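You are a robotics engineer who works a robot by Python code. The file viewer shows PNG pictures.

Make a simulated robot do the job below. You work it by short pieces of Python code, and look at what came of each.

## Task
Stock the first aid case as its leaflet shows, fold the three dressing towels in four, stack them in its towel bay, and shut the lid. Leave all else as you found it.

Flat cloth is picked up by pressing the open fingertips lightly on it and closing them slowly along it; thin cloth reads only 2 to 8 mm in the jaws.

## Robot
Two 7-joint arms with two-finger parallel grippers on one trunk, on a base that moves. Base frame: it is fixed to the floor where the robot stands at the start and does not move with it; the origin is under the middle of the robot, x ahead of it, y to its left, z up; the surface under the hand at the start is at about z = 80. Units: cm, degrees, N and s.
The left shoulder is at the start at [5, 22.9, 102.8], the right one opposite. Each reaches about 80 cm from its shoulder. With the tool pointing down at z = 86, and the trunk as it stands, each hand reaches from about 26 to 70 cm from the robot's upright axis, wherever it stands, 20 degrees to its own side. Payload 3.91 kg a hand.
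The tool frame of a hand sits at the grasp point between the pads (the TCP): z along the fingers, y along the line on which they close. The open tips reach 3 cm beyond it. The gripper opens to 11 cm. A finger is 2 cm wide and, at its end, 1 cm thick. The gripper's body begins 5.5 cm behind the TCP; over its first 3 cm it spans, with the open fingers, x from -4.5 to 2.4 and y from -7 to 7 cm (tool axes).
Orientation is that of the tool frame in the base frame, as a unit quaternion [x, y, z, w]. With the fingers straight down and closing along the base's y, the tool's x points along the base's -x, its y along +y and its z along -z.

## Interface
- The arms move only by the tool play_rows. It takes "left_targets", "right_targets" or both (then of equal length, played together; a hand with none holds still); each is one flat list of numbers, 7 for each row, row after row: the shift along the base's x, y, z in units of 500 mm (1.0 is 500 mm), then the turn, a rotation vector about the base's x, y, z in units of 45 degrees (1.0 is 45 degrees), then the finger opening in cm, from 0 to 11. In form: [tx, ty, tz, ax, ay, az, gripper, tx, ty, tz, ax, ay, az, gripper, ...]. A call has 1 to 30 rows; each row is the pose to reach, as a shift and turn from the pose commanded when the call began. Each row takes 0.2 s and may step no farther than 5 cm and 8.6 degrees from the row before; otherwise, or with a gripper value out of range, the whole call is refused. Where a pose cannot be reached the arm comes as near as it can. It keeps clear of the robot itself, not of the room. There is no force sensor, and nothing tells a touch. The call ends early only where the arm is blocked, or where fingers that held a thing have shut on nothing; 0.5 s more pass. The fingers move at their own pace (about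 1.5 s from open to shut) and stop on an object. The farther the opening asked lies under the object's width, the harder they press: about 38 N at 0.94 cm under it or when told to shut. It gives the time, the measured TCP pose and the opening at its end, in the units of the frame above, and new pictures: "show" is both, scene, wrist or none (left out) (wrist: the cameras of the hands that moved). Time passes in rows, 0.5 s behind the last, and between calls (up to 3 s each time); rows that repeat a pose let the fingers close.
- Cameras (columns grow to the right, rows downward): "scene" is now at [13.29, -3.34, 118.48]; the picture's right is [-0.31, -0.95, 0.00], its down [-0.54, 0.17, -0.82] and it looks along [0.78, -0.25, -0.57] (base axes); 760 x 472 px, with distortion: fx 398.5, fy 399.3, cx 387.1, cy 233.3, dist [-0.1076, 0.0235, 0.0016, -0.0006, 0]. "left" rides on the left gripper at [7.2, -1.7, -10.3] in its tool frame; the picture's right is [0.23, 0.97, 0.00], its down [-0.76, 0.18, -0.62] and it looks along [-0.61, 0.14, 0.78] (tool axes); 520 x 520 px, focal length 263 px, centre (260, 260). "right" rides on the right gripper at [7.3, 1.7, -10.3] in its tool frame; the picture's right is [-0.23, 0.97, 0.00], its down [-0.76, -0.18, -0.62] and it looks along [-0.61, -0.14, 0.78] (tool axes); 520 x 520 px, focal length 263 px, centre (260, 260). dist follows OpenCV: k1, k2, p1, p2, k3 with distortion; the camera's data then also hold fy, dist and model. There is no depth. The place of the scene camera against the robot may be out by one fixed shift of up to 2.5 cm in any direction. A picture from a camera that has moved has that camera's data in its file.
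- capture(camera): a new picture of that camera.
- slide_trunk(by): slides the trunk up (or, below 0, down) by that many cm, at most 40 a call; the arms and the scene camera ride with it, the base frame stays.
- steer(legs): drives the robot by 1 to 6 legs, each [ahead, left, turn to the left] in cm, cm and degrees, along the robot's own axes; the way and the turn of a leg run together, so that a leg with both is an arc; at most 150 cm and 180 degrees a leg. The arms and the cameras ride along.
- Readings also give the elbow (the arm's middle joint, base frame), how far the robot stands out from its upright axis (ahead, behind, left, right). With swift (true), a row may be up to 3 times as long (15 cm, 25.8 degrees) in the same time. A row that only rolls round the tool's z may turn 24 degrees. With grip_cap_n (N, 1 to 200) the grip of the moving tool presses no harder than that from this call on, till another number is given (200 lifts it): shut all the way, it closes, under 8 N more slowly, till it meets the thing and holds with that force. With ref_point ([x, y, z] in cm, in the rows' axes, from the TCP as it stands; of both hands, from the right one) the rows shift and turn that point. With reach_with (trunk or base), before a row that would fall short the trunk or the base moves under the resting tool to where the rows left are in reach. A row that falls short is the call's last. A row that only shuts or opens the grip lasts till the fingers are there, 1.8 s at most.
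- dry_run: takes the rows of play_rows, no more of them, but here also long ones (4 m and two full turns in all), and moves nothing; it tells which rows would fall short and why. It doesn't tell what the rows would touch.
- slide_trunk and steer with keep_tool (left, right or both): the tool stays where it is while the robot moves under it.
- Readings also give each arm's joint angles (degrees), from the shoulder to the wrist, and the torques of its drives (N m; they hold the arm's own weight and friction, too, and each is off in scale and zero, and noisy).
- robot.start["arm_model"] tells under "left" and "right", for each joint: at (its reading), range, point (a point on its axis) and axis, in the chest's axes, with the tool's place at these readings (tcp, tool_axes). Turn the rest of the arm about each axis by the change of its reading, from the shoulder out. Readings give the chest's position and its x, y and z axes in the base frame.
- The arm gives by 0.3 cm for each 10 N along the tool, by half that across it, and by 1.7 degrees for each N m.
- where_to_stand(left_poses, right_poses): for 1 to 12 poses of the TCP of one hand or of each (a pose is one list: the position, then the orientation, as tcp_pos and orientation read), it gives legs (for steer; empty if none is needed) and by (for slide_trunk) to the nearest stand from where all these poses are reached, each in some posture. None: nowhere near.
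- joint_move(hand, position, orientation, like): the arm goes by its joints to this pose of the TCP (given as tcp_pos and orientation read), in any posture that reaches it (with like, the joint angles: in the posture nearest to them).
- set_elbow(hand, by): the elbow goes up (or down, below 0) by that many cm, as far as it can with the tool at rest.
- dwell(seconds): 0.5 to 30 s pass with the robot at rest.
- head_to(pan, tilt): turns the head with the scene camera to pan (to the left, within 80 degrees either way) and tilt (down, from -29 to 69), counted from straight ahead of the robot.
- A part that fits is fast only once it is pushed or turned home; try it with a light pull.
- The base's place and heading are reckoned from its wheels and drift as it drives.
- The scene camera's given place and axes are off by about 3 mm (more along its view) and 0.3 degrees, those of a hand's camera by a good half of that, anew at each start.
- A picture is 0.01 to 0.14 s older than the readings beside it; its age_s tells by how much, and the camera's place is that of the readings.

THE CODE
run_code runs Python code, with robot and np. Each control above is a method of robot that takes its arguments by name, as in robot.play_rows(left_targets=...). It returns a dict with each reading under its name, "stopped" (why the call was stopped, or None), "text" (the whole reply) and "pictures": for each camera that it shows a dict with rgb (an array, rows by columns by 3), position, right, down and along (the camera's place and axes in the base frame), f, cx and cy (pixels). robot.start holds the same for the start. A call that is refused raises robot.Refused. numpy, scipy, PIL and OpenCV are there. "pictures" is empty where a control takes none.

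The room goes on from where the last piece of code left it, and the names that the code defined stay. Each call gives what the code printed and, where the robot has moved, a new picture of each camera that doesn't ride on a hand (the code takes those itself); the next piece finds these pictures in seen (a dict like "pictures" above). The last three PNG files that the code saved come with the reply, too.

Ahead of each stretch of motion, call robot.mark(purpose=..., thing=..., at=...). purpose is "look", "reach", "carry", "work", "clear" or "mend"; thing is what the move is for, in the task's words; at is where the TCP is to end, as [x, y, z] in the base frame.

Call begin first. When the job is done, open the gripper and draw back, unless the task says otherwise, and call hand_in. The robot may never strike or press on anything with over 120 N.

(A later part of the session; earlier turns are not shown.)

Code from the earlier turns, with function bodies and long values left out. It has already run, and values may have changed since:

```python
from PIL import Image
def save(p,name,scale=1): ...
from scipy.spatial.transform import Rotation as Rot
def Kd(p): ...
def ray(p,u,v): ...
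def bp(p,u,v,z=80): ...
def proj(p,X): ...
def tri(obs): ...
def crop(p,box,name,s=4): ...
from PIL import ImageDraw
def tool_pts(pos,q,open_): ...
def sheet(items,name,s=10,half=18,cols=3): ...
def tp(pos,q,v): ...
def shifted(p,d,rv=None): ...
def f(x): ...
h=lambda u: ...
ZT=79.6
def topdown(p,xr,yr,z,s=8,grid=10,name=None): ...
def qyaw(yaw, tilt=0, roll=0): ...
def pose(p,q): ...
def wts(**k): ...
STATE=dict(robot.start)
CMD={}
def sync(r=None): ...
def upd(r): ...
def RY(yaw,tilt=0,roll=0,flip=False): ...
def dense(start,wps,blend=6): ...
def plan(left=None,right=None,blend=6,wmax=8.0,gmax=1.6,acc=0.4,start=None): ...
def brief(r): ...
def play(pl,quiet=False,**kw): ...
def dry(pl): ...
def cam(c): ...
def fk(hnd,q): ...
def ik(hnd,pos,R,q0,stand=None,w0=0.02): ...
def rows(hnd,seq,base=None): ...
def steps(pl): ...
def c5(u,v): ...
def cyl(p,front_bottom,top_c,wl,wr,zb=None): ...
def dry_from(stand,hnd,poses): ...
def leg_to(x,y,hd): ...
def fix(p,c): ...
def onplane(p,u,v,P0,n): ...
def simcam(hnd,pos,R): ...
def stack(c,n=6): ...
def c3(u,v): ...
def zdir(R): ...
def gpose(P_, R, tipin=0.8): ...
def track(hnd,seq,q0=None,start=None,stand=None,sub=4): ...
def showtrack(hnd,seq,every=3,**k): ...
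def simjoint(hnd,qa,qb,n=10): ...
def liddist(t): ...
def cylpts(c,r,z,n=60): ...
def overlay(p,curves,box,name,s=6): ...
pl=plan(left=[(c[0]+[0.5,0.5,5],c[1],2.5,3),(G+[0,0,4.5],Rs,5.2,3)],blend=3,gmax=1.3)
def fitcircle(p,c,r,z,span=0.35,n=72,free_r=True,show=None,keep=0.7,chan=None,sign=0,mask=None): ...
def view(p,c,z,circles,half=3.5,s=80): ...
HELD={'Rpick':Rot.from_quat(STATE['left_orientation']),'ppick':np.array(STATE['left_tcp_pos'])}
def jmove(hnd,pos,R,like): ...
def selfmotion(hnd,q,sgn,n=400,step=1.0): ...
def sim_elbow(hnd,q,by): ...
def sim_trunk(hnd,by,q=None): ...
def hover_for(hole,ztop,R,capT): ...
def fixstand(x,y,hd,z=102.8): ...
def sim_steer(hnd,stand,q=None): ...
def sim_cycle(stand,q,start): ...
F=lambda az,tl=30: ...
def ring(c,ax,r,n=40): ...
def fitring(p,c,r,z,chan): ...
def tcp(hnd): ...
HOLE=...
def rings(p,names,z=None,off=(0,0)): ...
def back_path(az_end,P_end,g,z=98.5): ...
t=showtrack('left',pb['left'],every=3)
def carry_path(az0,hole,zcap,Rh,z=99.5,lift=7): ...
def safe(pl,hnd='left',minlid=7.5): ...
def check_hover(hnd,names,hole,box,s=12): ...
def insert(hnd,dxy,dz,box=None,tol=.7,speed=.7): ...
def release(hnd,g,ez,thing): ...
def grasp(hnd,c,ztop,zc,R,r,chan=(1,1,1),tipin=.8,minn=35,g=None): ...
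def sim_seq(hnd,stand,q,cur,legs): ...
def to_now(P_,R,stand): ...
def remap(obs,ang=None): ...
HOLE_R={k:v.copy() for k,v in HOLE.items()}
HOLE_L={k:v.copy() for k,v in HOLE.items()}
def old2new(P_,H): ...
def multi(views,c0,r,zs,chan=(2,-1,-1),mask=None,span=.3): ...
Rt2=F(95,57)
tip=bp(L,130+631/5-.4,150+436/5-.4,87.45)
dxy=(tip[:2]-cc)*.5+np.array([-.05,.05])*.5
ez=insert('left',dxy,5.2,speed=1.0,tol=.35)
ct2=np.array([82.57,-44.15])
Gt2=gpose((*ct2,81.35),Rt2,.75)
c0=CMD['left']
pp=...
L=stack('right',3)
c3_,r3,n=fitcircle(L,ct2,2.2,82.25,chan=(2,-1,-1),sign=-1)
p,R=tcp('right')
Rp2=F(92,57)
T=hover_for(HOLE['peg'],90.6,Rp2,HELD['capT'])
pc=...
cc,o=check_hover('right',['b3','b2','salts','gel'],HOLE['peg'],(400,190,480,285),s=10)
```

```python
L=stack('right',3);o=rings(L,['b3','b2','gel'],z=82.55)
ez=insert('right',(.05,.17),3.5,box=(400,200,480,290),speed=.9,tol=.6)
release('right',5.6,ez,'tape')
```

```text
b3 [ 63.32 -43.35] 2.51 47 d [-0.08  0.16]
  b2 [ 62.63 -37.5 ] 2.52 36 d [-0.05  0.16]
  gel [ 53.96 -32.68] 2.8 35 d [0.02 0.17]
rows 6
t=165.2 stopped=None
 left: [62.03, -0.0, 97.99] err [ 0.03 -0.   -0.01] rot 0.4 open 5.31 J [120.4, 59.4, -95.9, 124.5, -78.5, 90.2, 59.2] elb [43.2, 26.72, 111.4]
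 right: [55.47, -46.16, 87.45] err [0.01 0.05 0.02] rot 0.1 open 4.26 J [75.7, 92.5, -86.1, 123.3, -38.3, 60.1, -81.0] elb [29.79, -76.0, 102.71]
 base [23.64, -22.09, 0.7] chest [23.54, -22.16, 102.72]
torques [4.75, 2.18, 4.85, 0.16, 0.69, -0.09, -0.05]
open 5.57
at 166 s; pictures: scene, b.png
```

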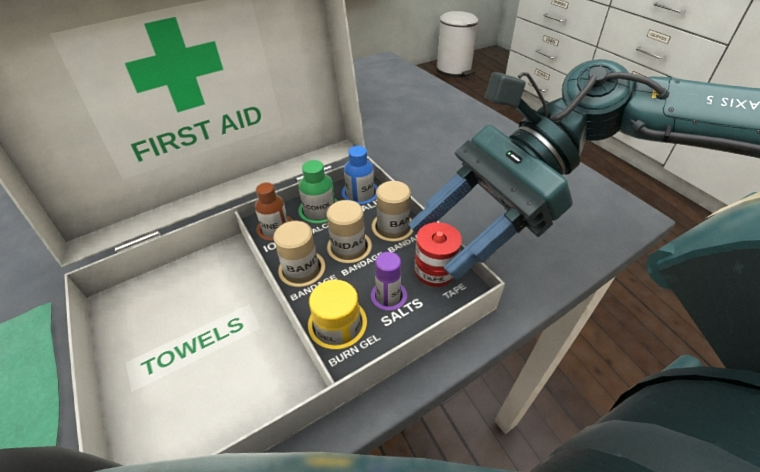

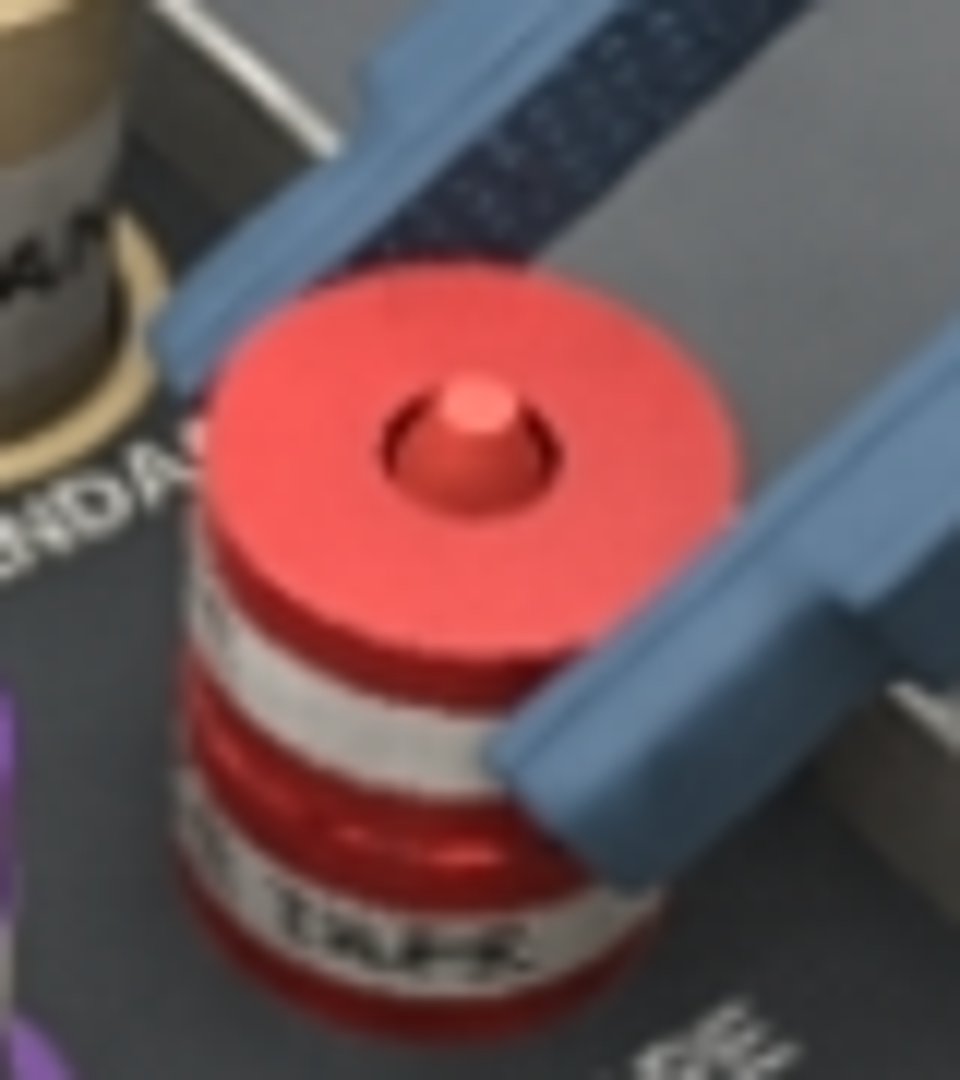

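```python
c0=CMD['right']
play(plan(right=[(c0[0]+[0,-2,5],c0[1],5.6,3.5,3),((57,-49,98),F(65,35),5.3)],blend=4))
S=stack('scene',3);crop(S,(220,130,520,400),'a.png',4)
gc=old2new((57.6,7.3),HOLE_L);print('green centre',gc)
def TF(c,ang): 
    u=np.array([np.cos(np.radians(ang)),np.sin(np.radians(ang)),0]);v=np.array([-u[1],u[0],0]);c=np.array([c[0],c[1],0.])
    return lambda a,b,z:c+a*u+b*v+np.array([0,0,z])
for D,zt in((49,110),(48,112)):
    W=TF(gc,6.3);rb=W(-D,0,0);stand=(rb[0],rb[1],6.3,zt);print(stand)
    for hnd,s in(('left',1),('right',-1)):
        q,e,pts=ik(hnd,W(0,s*14,97),F(6.3,10),[115,60,-90,110,-80,85,50],stand)
        sim_seq(hnd,stand,q,[W(0,s*14,97),F(6.3,10),5],[('far',[(W(13.3,s*10.5,88),F(6.3,0),5),(W(13.3,s*10.5,82.6),F(6.3,0),5)]),
          ('fold',[(W(9,s*8.5,91),F(6.3,10),5),(W(0,s*8.5,95),F(6.3,20),5),(W(-10,s*8.5,91),F(6.3,32),5),(W(-15.5,s*8.5,83.5),F(6.3,40),5)])])
```

```text
rows 8
t=167.8 stopped=None
 left: [62.03, -0.01, 97.99] err [ 0.03 -0.01 -0.01] rot 0.4 open 5.31 J [119.9, 59.5, -95.5, 124.6, -78.7, 90.3, 59.3] elb [43.2, 26.72, 111.4]
 right: [57.01, -49.07, 98.05] err [ 0.01 -0.07  0.05] rot 0.1 open 5.27 J [93.5, 92.3, -69.3, 129.9, -59.9, 76.2, -23.5] elb [29.8, -75.99, 103.6]
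 base [23.64, -22.09, 0.7] chest [23.55, -22.15, 102.81]
green centre [57.02  7.9 ]
(np.float64(8.313957136367222), np.float64(2.5264720886413468), 6.3, 110)
  far     end q [  85.    5. -101.   36.  -84.   79.   31.] maxerr 0.01 J1 85.0 103.0 J4 36.0 95.0 J6 83.0 elb [ 41.  30. 107.] zmin 107 lid 30.0
  fold    end q [  91.   22. -122.  140. -148.   93.  127.] maxerr 0.02 J1 88.0 105.0 J4 47.0 140.0 J6 93.0 elb [ 39.  39. 109.] zmin 108 lid 29.9
  far     end q [  85.    5. -101.   36.  -84.   79.   31.] maxerr 0.01 J1 85.0 103.0 J4 36.0 95.0 J6 83.0 elb [ 47. -17. 107.] zmin 107 lid 9.4
  fold    end q [  91.   22. -122.  140. -148.   93.  127.] maxerr 0.02 J1 88.0 105.0 J4 47.0 140.0 J6 93.0 elb [ 46. -27. 109.] zmin 108 lid 10.6
(np.float64(9.307918091822401), np.float64(2.6362063997323917), 6.3, 112)
  far     end q [  84.    7. -102.   41.  -85.   77.   33.] maxerr 0.01 J1 84.0 101.0 J4 41.0 98.0 J6 81.0 elb [ 42.  31. 108.] zmin 108 lid 30.0
  fold    end q [  87.   21. -124.  139. -152.   94.  129.] maxerr 0.02 J1 86.0 103.0 J4 51.0 139.0 J6 94.0 elb [ 40.  39. 109.] zmin 109 lid 29.9
  far     end q [  84.    7. -102.   41.  -85.   77.   33.] maxerr 0.01 J1 84.0 101.0 J4 41.0 98.0 J6 81.0 elb [ 48. -18. 108.] zmin 108 lid 9.4
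  fold    end q [  87.   21. -124.  139. -152.   94.  129.] maxerr 0.02 J1 86.0 103.0 J4 51.0 139.0 J6 94.0 elb [ 47. -26. 109.] zmin 109 lid 10.6
at 168 s; pictures: scene, a.png
```

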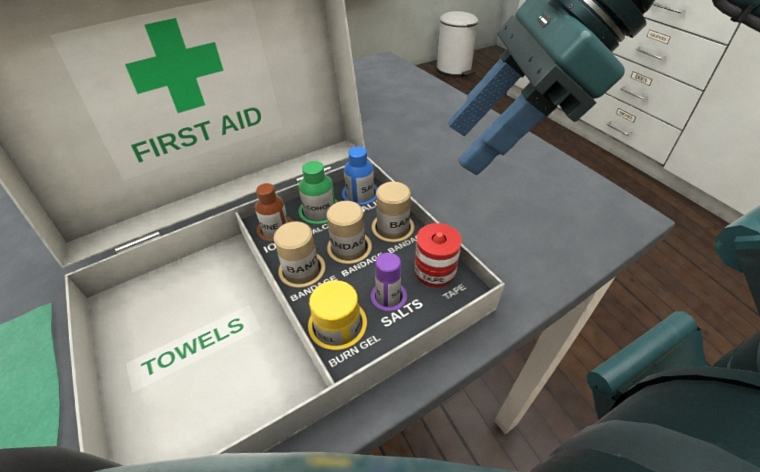

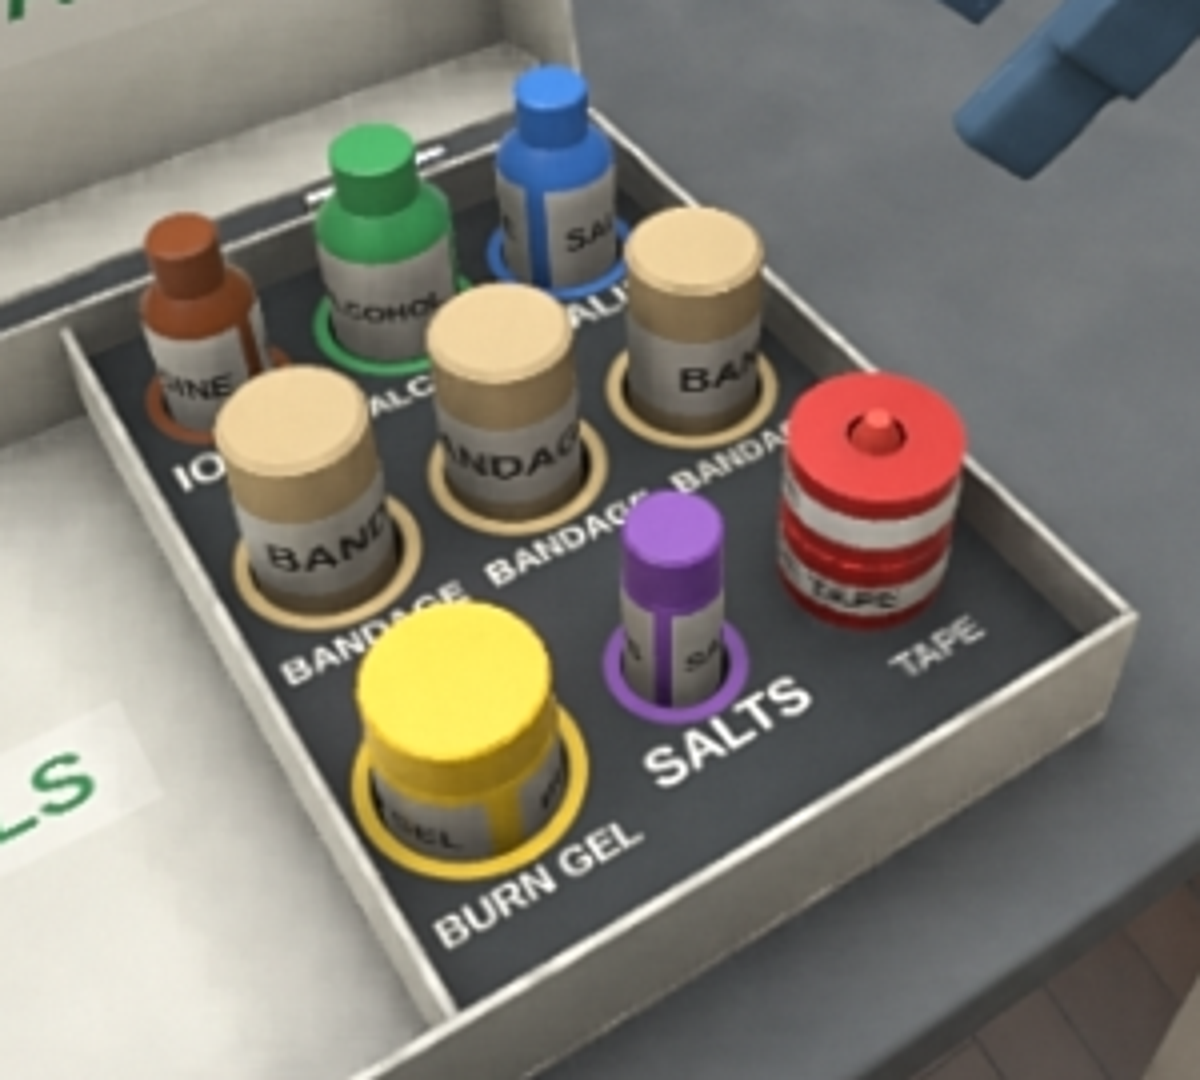

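```python
Lc=simcam('left',np.zeros(3),Rot.identity())
for u,v in((132,551),(908,672),(22,683),(998,801)):
    o_,w_=ray(Lc,h(u),h(v));print('rail corner',(o_+w_*(-5.5-o_[2])/w_[2]).round(2),(o_+w_*(2.4-o_[0])/w_[0]).round(2))
lg=leg_to(9,2.6,6.3);print(lg)
robot.mark(purpose="reach", thing="green dressing towel", at=[45,27,106])
r=robot.steer(legs=[lg]);upd(r)
r=robot.slide_trunk(by=8);upd(r);sync(r);brief(r)
r=robot.head_to(pan=0,tilt=45);upd(r)
S=stack('scene',3);save(S,'s.png',2)
topdown(S,(32,112),(-35,75),ZT,s=12,grid=5,name='a.png')
```

```text
rail corner [ 2.37 -5.33 -5.5 ] [ 2.4  -5.31 -5.53]
rail corner [ 2.4   5.22 -5.5 ] [ 2.4   5.23 -5.5 ]
rail corner [-0.87 -7.52 -5.5 ] [ 2.4  -5.28 -7.32]
rail corner [-0.85  9.79 -5.5 ] [ 2.4   5.26 -7.31]
[-13.110622850842127, 25.547866482513463, 5.6]
t=172.2 stopped=None
 left: [44.98, 28.67, 105.9] err [0. 0. 0.] rot 0.0 open 5.31 J [120.0, 59.5, -95.7, 124.7, -78.7, 90.2, 59.3] elb [23.59, 53.31, 119.41]
 right: [45.06, -20.62, 105.99] err [0. 0. 0.] rot 0.0 open 5.27 J [93.2, 92.3, -69.1, 130.0, -60.0, 76.1, -23.5] elb [20.73, -50.2, 111.62]
 base [8.98, 2.75, 6.5] chest [9.04, 2.74, 110.79]
at 174 s; pictures: scene, s.png, a.png
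```

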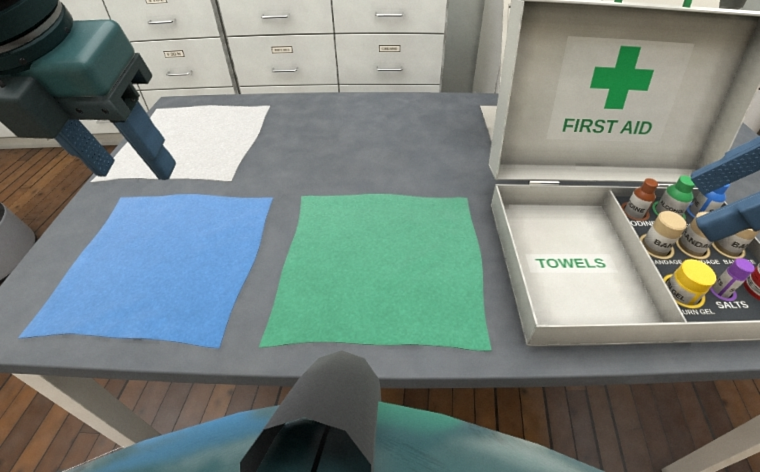

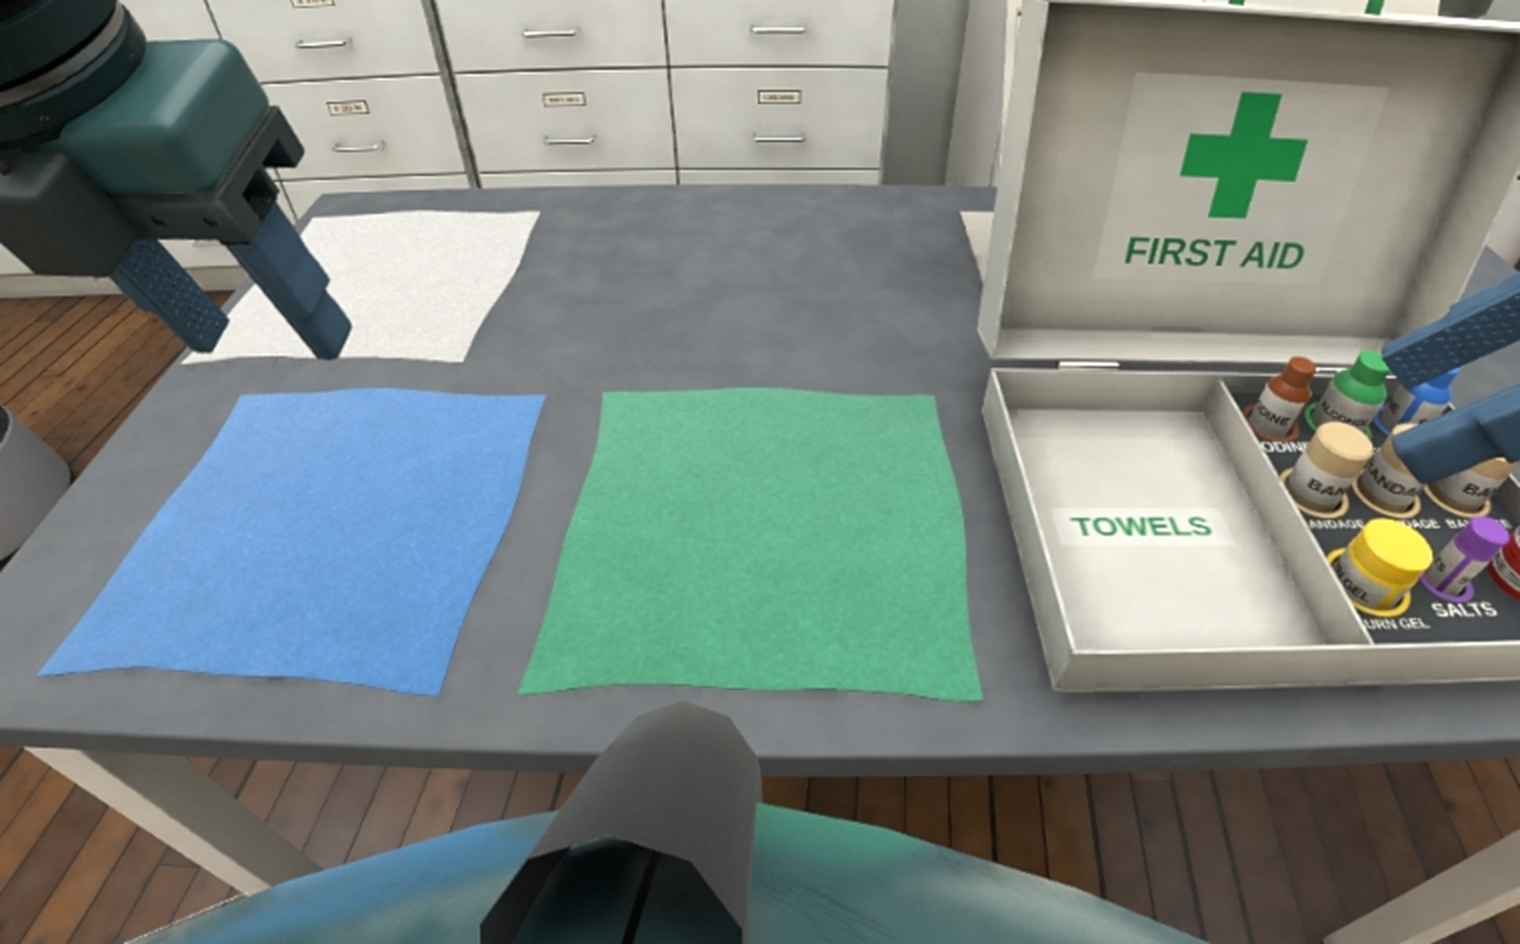

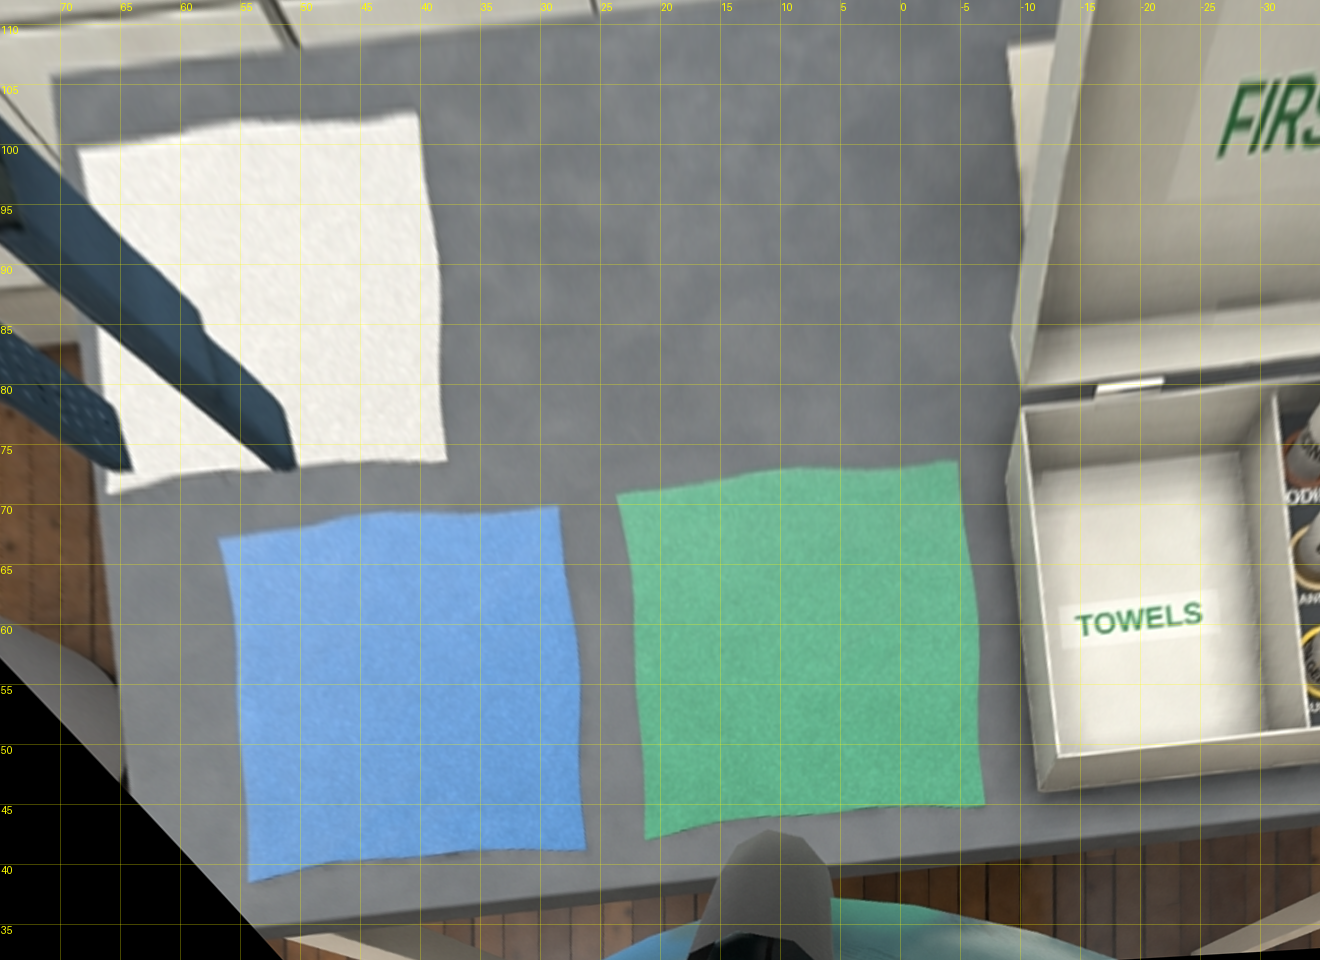

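```python
p=cam('scene'); save(p,'s.png',2)
```

```text
at 174 s; pictures: s.png
```

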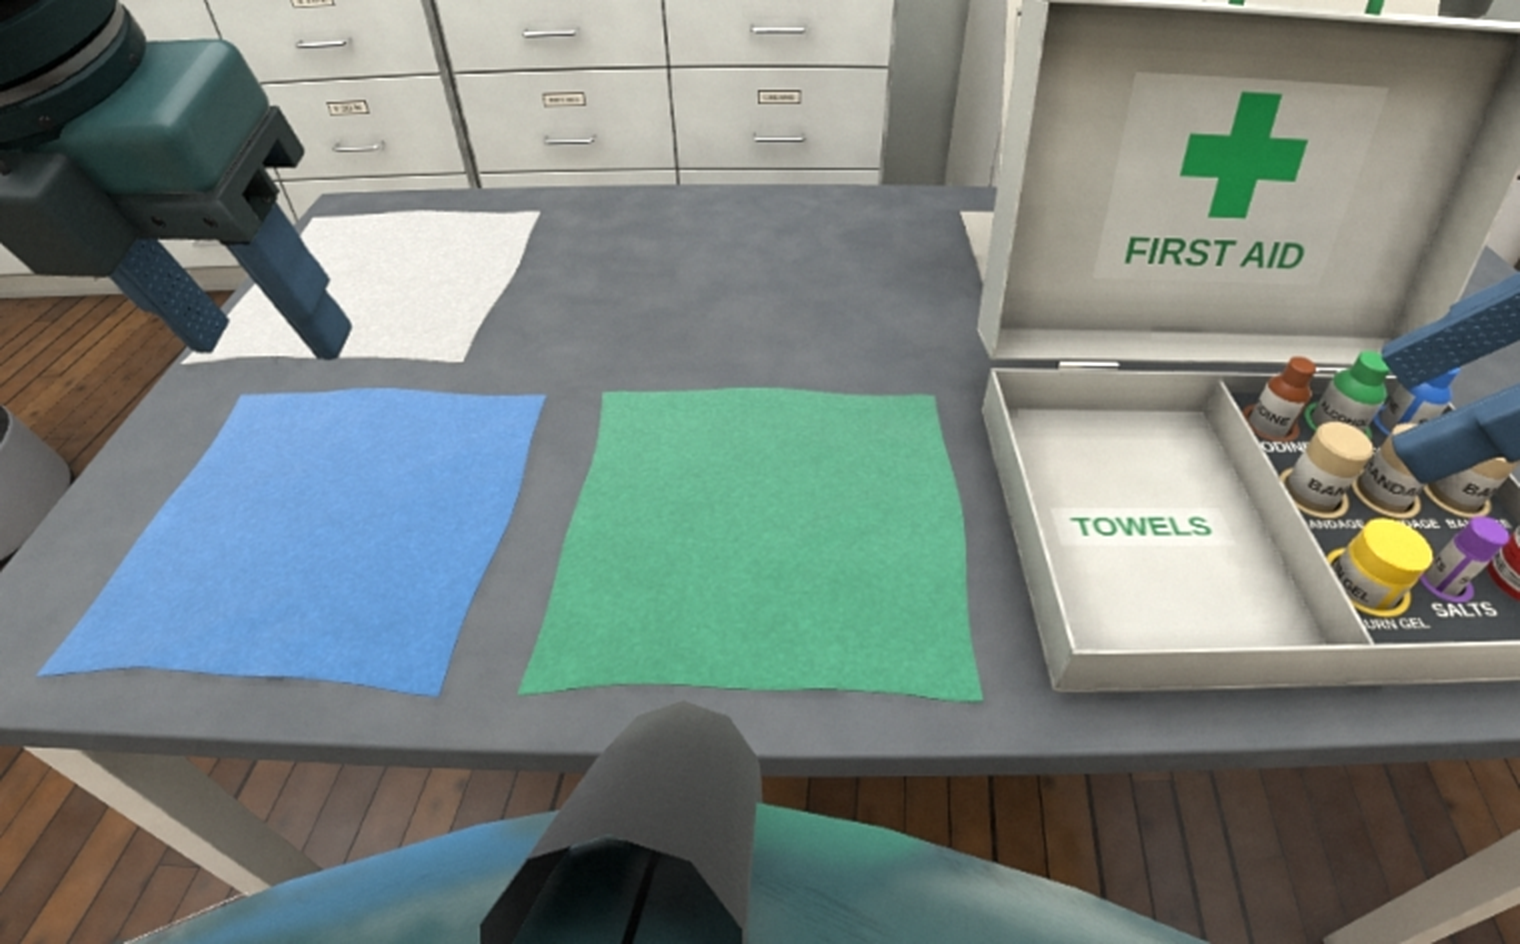

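```python
p=stack('scene',4); topdown(p,(35,110),(-35,72),79.6,s=10,grid=10,name='td.png');print(STATE.keys())
```

```text
dict_keys(['stopped', 'text', 'clock', 'left_tcp_pos', 'left_orientation', 'left_opening', 'left_joint angles', 'left_joint torques', 'left_elbow', 'right_tcp_pos', 'right_orientation', 'right_opening', 'right_joint angles', 'right_joint torques', 'right_elbow', 'trunk travel left (down, up)', 'robot x, y, heading', 'stands out', 'chest position', 'chest axes', 'head pan, tilt', 'pictures', 'arm_model', "left joints allow a turn about the tool's z of", "right joints allow a turn about the tool's z of"])
at 174 s; pictures: td.png
```

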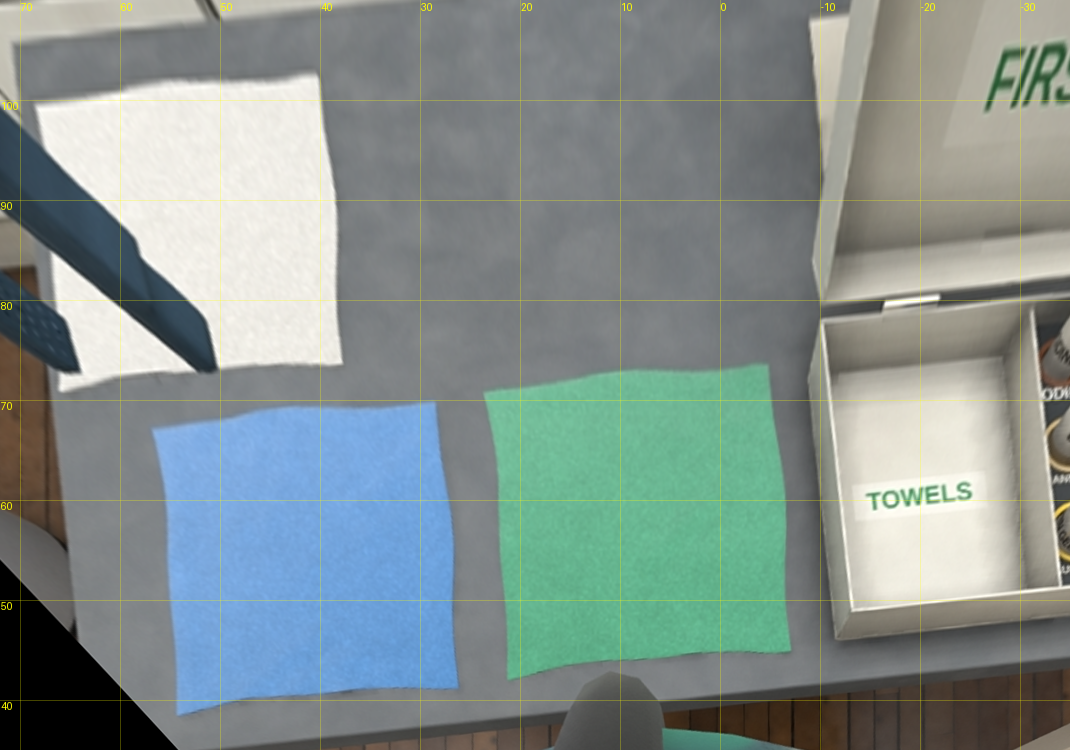

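```python
pl_=stack('left',6);pr_=stack('right',6);save(pl_,'l.png',2);save(pr_,'r.png',2)
p=stack('scene',10);crop(p,(240,300,520,370),'c.png',5)
```

```text
at 174 s; pictures: l.png, r.png, c.png
```

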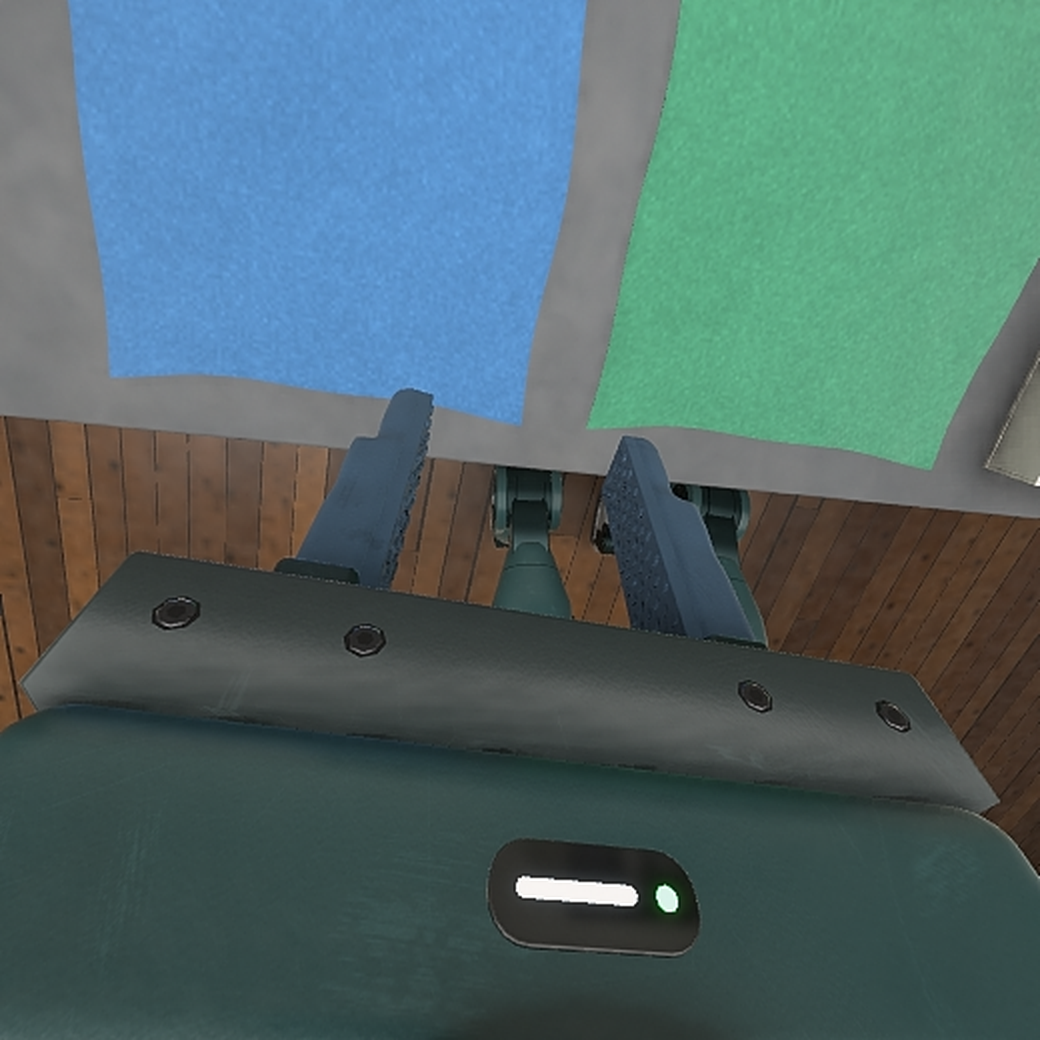

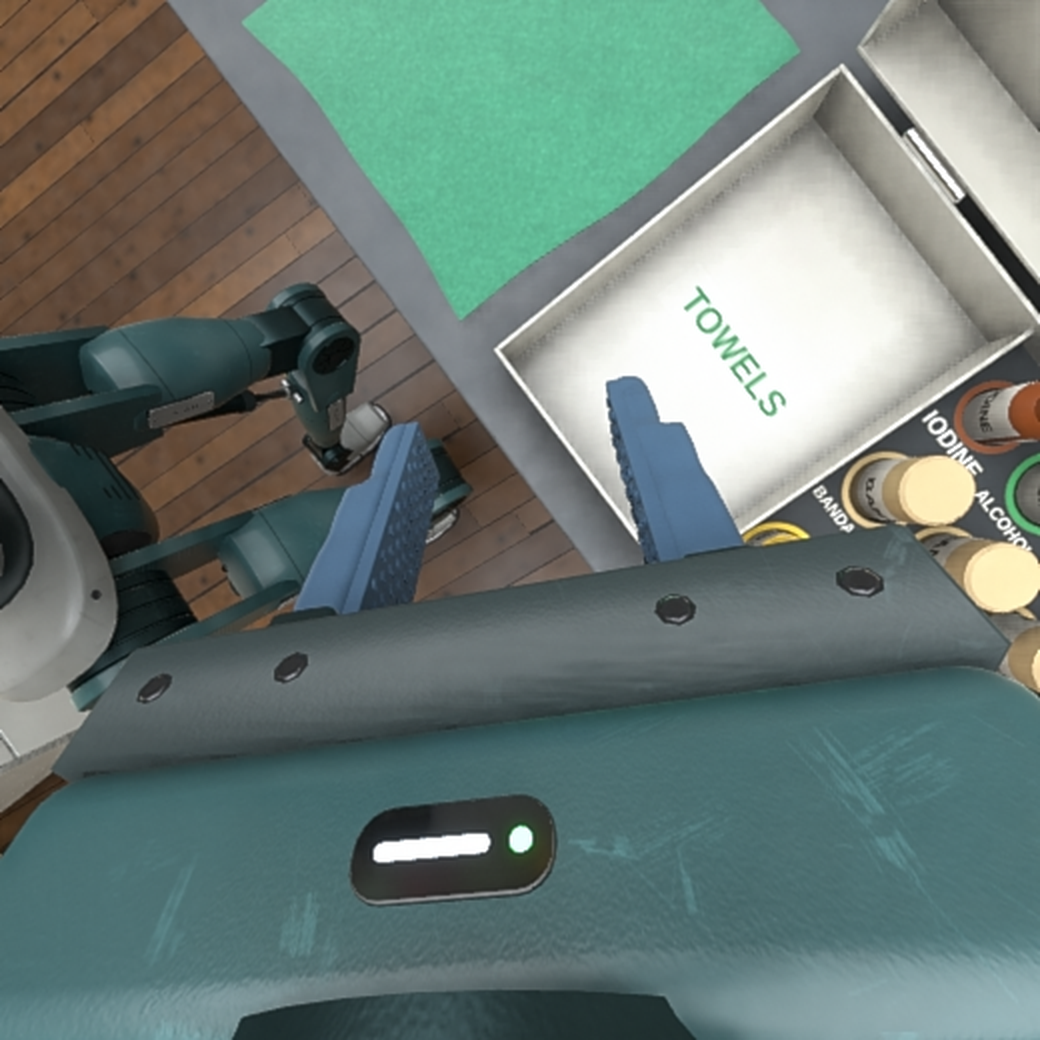

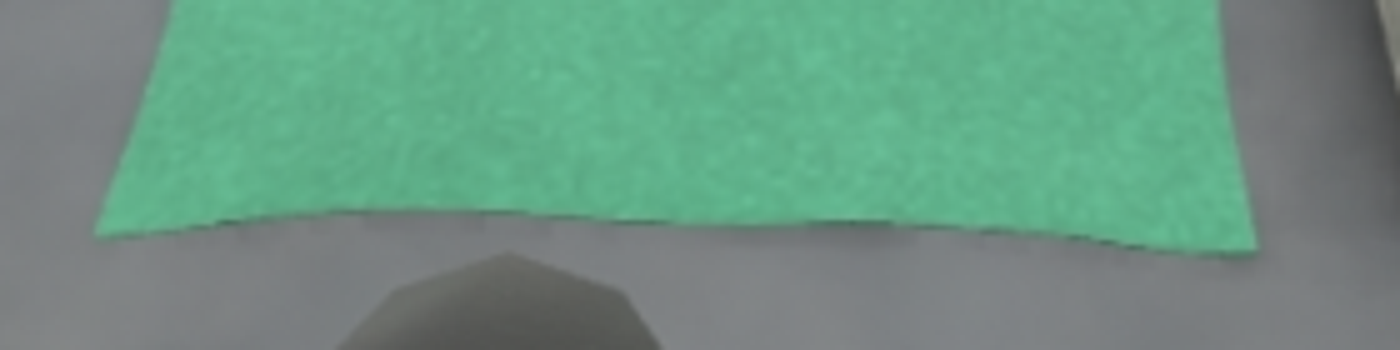

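```python
import matplotlib
```

```text
Traceback (most recent call last):
  File "code96", line 1, in <module>
    import matplotlib
ModuleNotFoundError: No module named 'matplotlib'
at 174 s; pictures: none, as the robot has not moved
```

```python
pl_=stack('left',12)
I=pl_['rgb'].astype(float)
def trace(I,us,v0,v1,ch):
    out=[]
    for u in us:
        s=ch(I[v0:v1,u]); hi=np.median(s[:4]);lo=np.median(s[-4:]); f=np.clip((s-lo)/(hi-lo),0,1)
        k=np.argmax(f<.5); a=max(k-3,0); out.append((u,v0+a+f[a:k+3].sum()-.5))
    return np.array(out)
eb=trace(I,range(60,185),178,208,lambda c:c[:,2]-c[:,0])
eg=trace(I,range(335,462),200,240,lambda c:c[:,1]-c[:,0])
im=Image.new('RGB',(1400,800),'white');d=ImageDraw.Draw(im)
for j,e in enumerate((eb,eg)):
    P_=np.array([bp(pl_,u,v,79.8) for u,v in e]);
    c=np.polyfit(P_[:,1],P_[:,0],1);res=P_[:,0]-np.polyval(c,P_[:,1])
    for y,r_ in zip(P_[:,1],res):
        U_=(P_[0,1]-y)*60+50;V_=200+400*j-r_*400;d.ellipse((U_-2,V_-2,U_+2,V_+2),fill='black')
im.save('e.png')
```

```text
at 174 s; pictures: e.png
```

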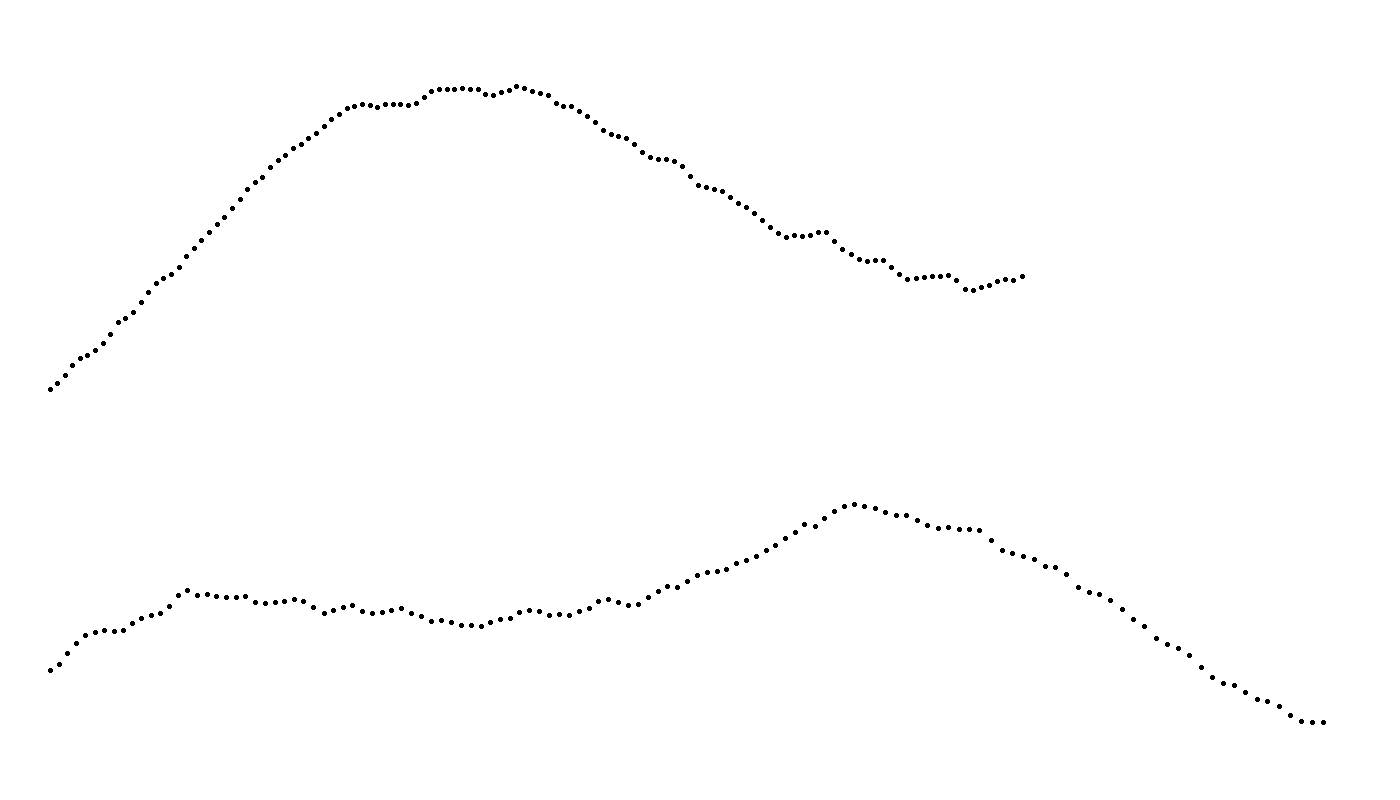

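```python
ANG=5.8;Wg=TF((57.9,8.2),ANG);R0=F(ANG,0)
pl=plan(left=[(Wg(8,12,95),F(ANG,5),5.3),(Wg(13.1,10.4,85.3),R0,5.3)],right=[(Wg(2,-12,98),F(25,12),5.3),(Wg(11,-10.4,91),R0,5.3),(Wg(13.1,-10.4,85.5),R0,5.3)])
safe(pl,'left');safe(pl,'right',6.5);print(len(pl['left']))
t=showtrack('right',pl['right'],2);print(liddist(t))
```

```text
Traceback (most recent call last):
  File "code98", line 2, in <module>
    pl=plan(left=[(Wg(8,12,95),F(ANG,5),5.3),(Wg(13.1,10.4,85.3),R0,5.3)],right=[(Wg(2,-12,98),F(25,12),5.3),(Wg(11,-10.4,91),R0,5.3),(Wg(13.1,-10.4,85.5),R0,5.3)])
  File "code8", line 43, in plan
    cost=c if cost is None else np.maximum(cost,c)
                                ~~~~~~~~~~^^^^^^^^
ValueError: operands could not be broadcast together with shapes (120,) (180,)
at 174 s; pictures: none, as the robot has not moved
```

```python
pl=plan(left=[(Wg(2,14,98),F(ANG,7),5.3),(Wg(11,10.4,91),R0,5.3),(Wg(13.1,10.4,85.3),R0,5.3)],right=[(Wg(2,-12,98),F(25,12),5.3),(Wg(11,-10.4,91),R0,5.3),(Wg(13.1,-10.4,85.5),R0,5.3)])
safe(pl,'left');safe(pl,'right',6.5);print(len(pl['left']))
t=showtrack('right',pl['right'],2);print(liddist(t))
```

```text
model end q [  88.    5. -103.   37.  -80.   80.   30.] elb [ 42.  30. 109.] elb zmin 109 lid 30.0 maxerr 0.02 every row is in reach
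model end q [ 84.   7. -90.  40. -94.  85.  33.] elb [ 47. -18. 107.] elb zmin 107 lid 9.5 maxerr 0.02 every row is in reach
12
0 tcp [ 46. -19. 105.] q [ 93.  88. -69. 130. -65.  76. -16.] elb [ 23. -50. 112.] err 0.02
2 tcp [ 51. -14. 103.] q [ 93.  70. -73. 126. -80.  78.  10.] elb [ 32. -46. 112.] err 0.0
4 tcp [ 56.  -9. 101.] q [ 93.  52. -79. 115. -90.  84.  30.] elb [ 40. -40. 112.] err 0.0
6 tcp [61. -4. 98.] q [ 93.  36. -85.  97. -95.  88.  42.] elb [ 45. -33. 113.] err 0.0
8 tcp [67. -2. 93.] q [ 90.  22. -87.  71. -93.  89.  43.] elb [ 47. -26. 111.] err 0.0
10 tcp [71. -1. 87.] q [ 85.  10. -89.  45. -93.  87.  36.] elb [ 48. -19. 108.] err 0.0
11 tcp [72. -1. 86.] q [ 84.   7. -90.  40. -94.  85.  33.] elb [ 47. -18. 107.] err 0.01
[38.  35.7 33.  30.2 27.1 24.  20.9 17.2 13.7 11.3 10.   9.5]
at 174 s; pictures: scene
```

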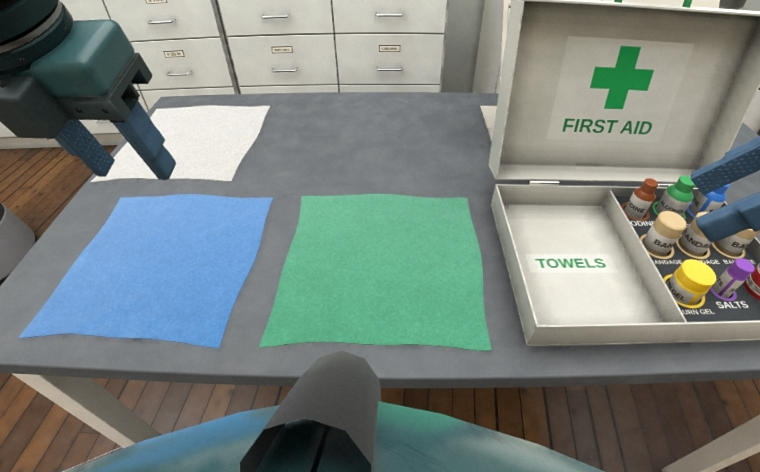

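```python
robot.mark(purpose="reach", thing="green dressing towel, far corners", at=list(Wg(13.1,10.4,82.6)))
play(pl,grip_cap_n=200)
pl_=stack('left',4);pr_=stack('right',4);save(pl_,'l.png',2);save(pr_,'r.png',2)
```

```text
rows 12
t=177.1 stopped=None
 left: [69.97, 19.8, 85.48] err [ 0.09 -0.07  0.18] rot 0.3 open 5.31 J [87.5, 4.8, -101.8, 36.2, -81.9, 80.8, 30.3] elb [42.09, 30.2, 108.9]
 right: [71.96, -0.84, 85.55] err [-0.02 -0.02  0.05] rot 0.1 open 5.27 J [83.7, 7.7, -89.5, 40.0, -93.9, 84.9, 33.2] elb [47.4, -18.11, 107.28]
 base [8.98, 2.75, 6.5] chest [9.02, 2.7, 110.73]
at 177 s; pictures: scene, l.png, r.png
```

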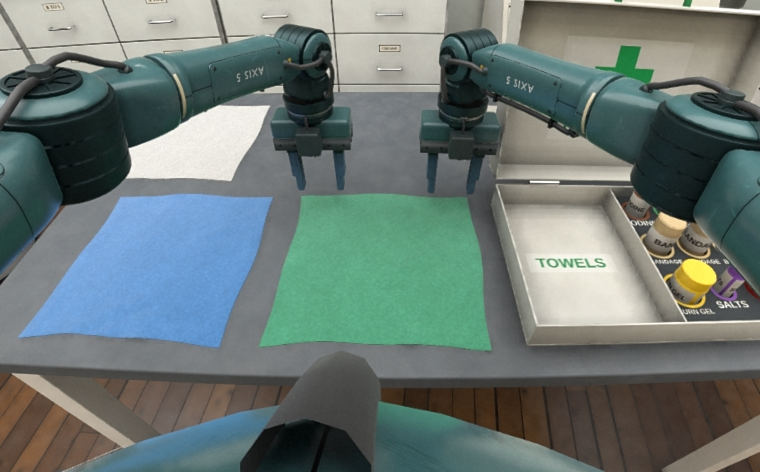

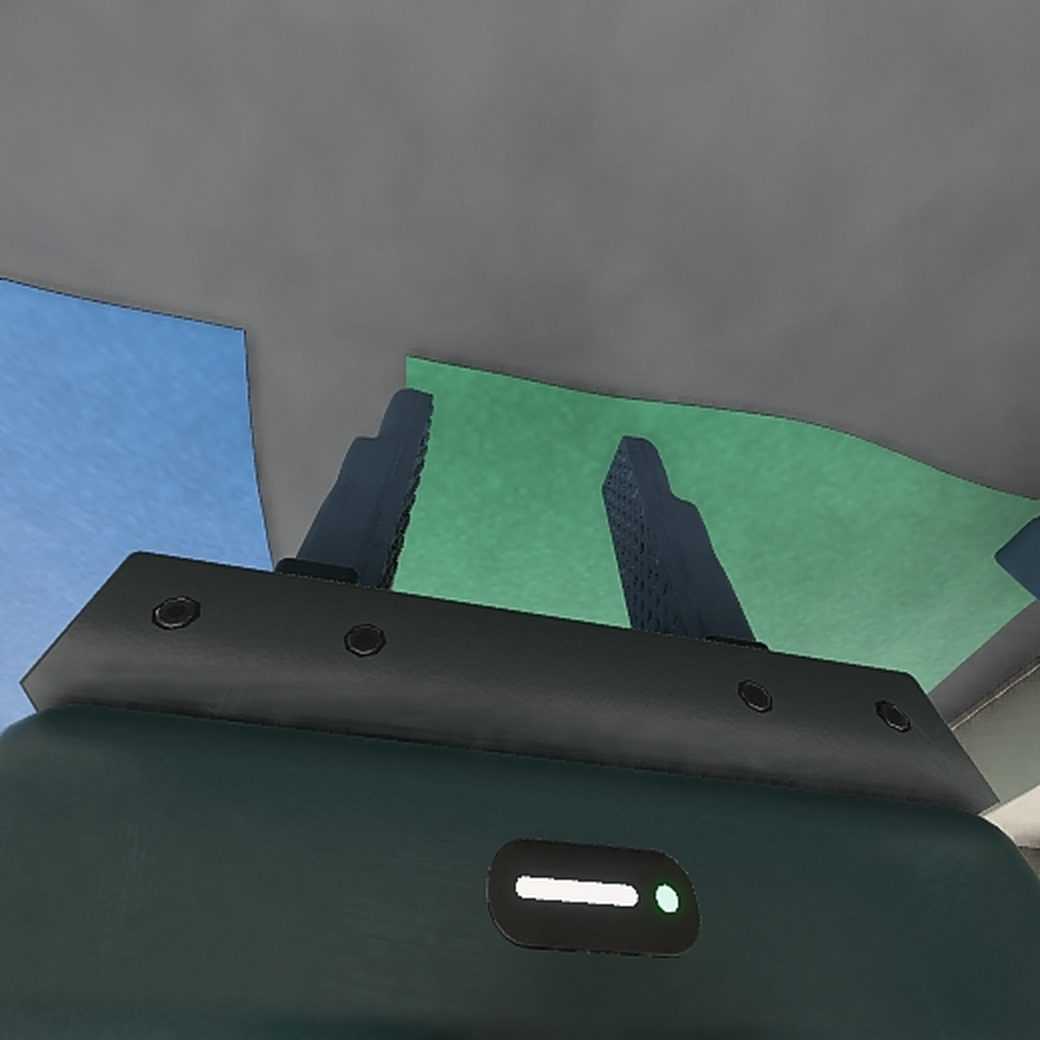

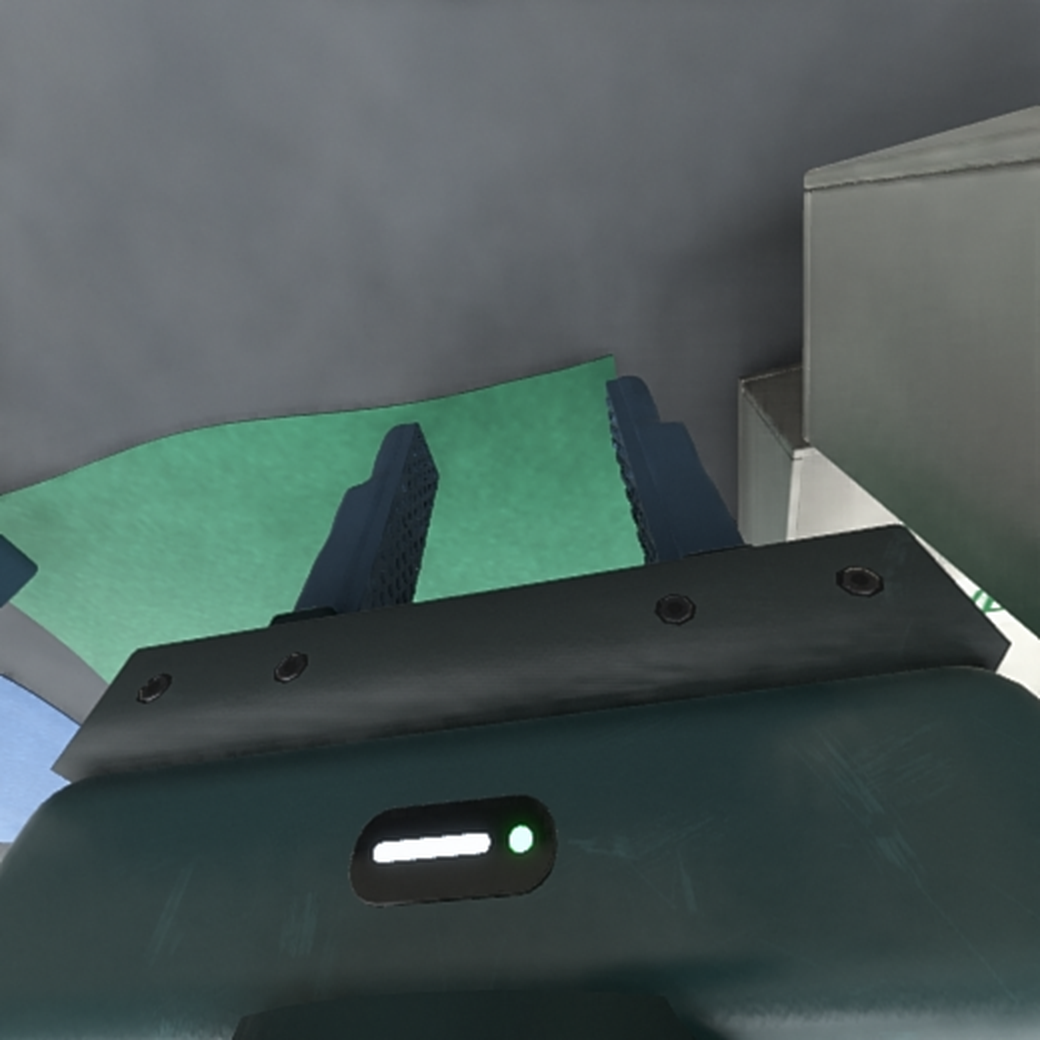

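```python
def loc(W,X):
    o=W(0,0,0);u=W(1,0,0)-o;v=W(0,1,0)-o;X=np.array(X)-o;return np.round([X@u,X@v,X[2]],2)
ps=stack('scene',4)
for z in (79.6,80.0):
    print(z,'L corner',loc(Wg,bp(pl_,h(407),h(355),z)),'edge',loc(Wg,bp(pl_,h(620),h(397),z)),loc(Wg,bp(pl_,h(800),h(421),z)),'blueFR',loc(Wg,bp(pl_,h(245),h(330),z)),'tcp',loc(Wg,STATE['left_tcp_pos']))
    print(z,'R corner',loc(Wg,bp(pr_,h(613),h(354),z)),'edge',loc(Wg,bp(pr_,h(400),h(404),z)),loc(Wg,bp(pr_,h(200),h(427),z)),'tcp',loc(Wg,STATE['right_tcp_pos']))
crop(ps,(270,140,500,220),'c.png',6)
for hn in('left','right'):
    T_=np.array(STATE[hn+'_tcp_pos']);R=Rot.from_quat(STATE[hn+'_orientation'])
    print(hn,proj(ps,[T_+R.apply([-1,s*3.15,3]) for s in(-1,1)]).round(1))
```

```text
79.6 L corner [13.99 14.1  79.6 ] edge [14.17  7.16 79.6 ] [14.72  0.94 79.6 ] blueFR [13.65 18.94 79.6 ] tcp [13.18 10.32 85.48]
79.6 R corner [ 13.63 -13.64  79.6 ] edge [13.54 -6.39 79.6 ] [14.3   0.73 79.6 ] tcp [ 13.07 -10.41  85.55]
80.0 L corner [14.16 14.05 80.  ] edge [14.33  7.28 80.  ] [14.87  1.21 80.  ] blueFR [13.83 18.77 80.  ] tcp [13.18 10.32 85.48]
80.0 R corner [ 13.8 -13.6  80. ] edge [13.71 -6.53 80.  ] [14.45  0.42 80.  ] tcp [ 13.07 -10.41  85.55]
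left [[299.7 190.3]
 [338.  190.5]]
right [[426.8 191.4]
 [465.4 191.8]]
at 177 s; pictures: c.png
```

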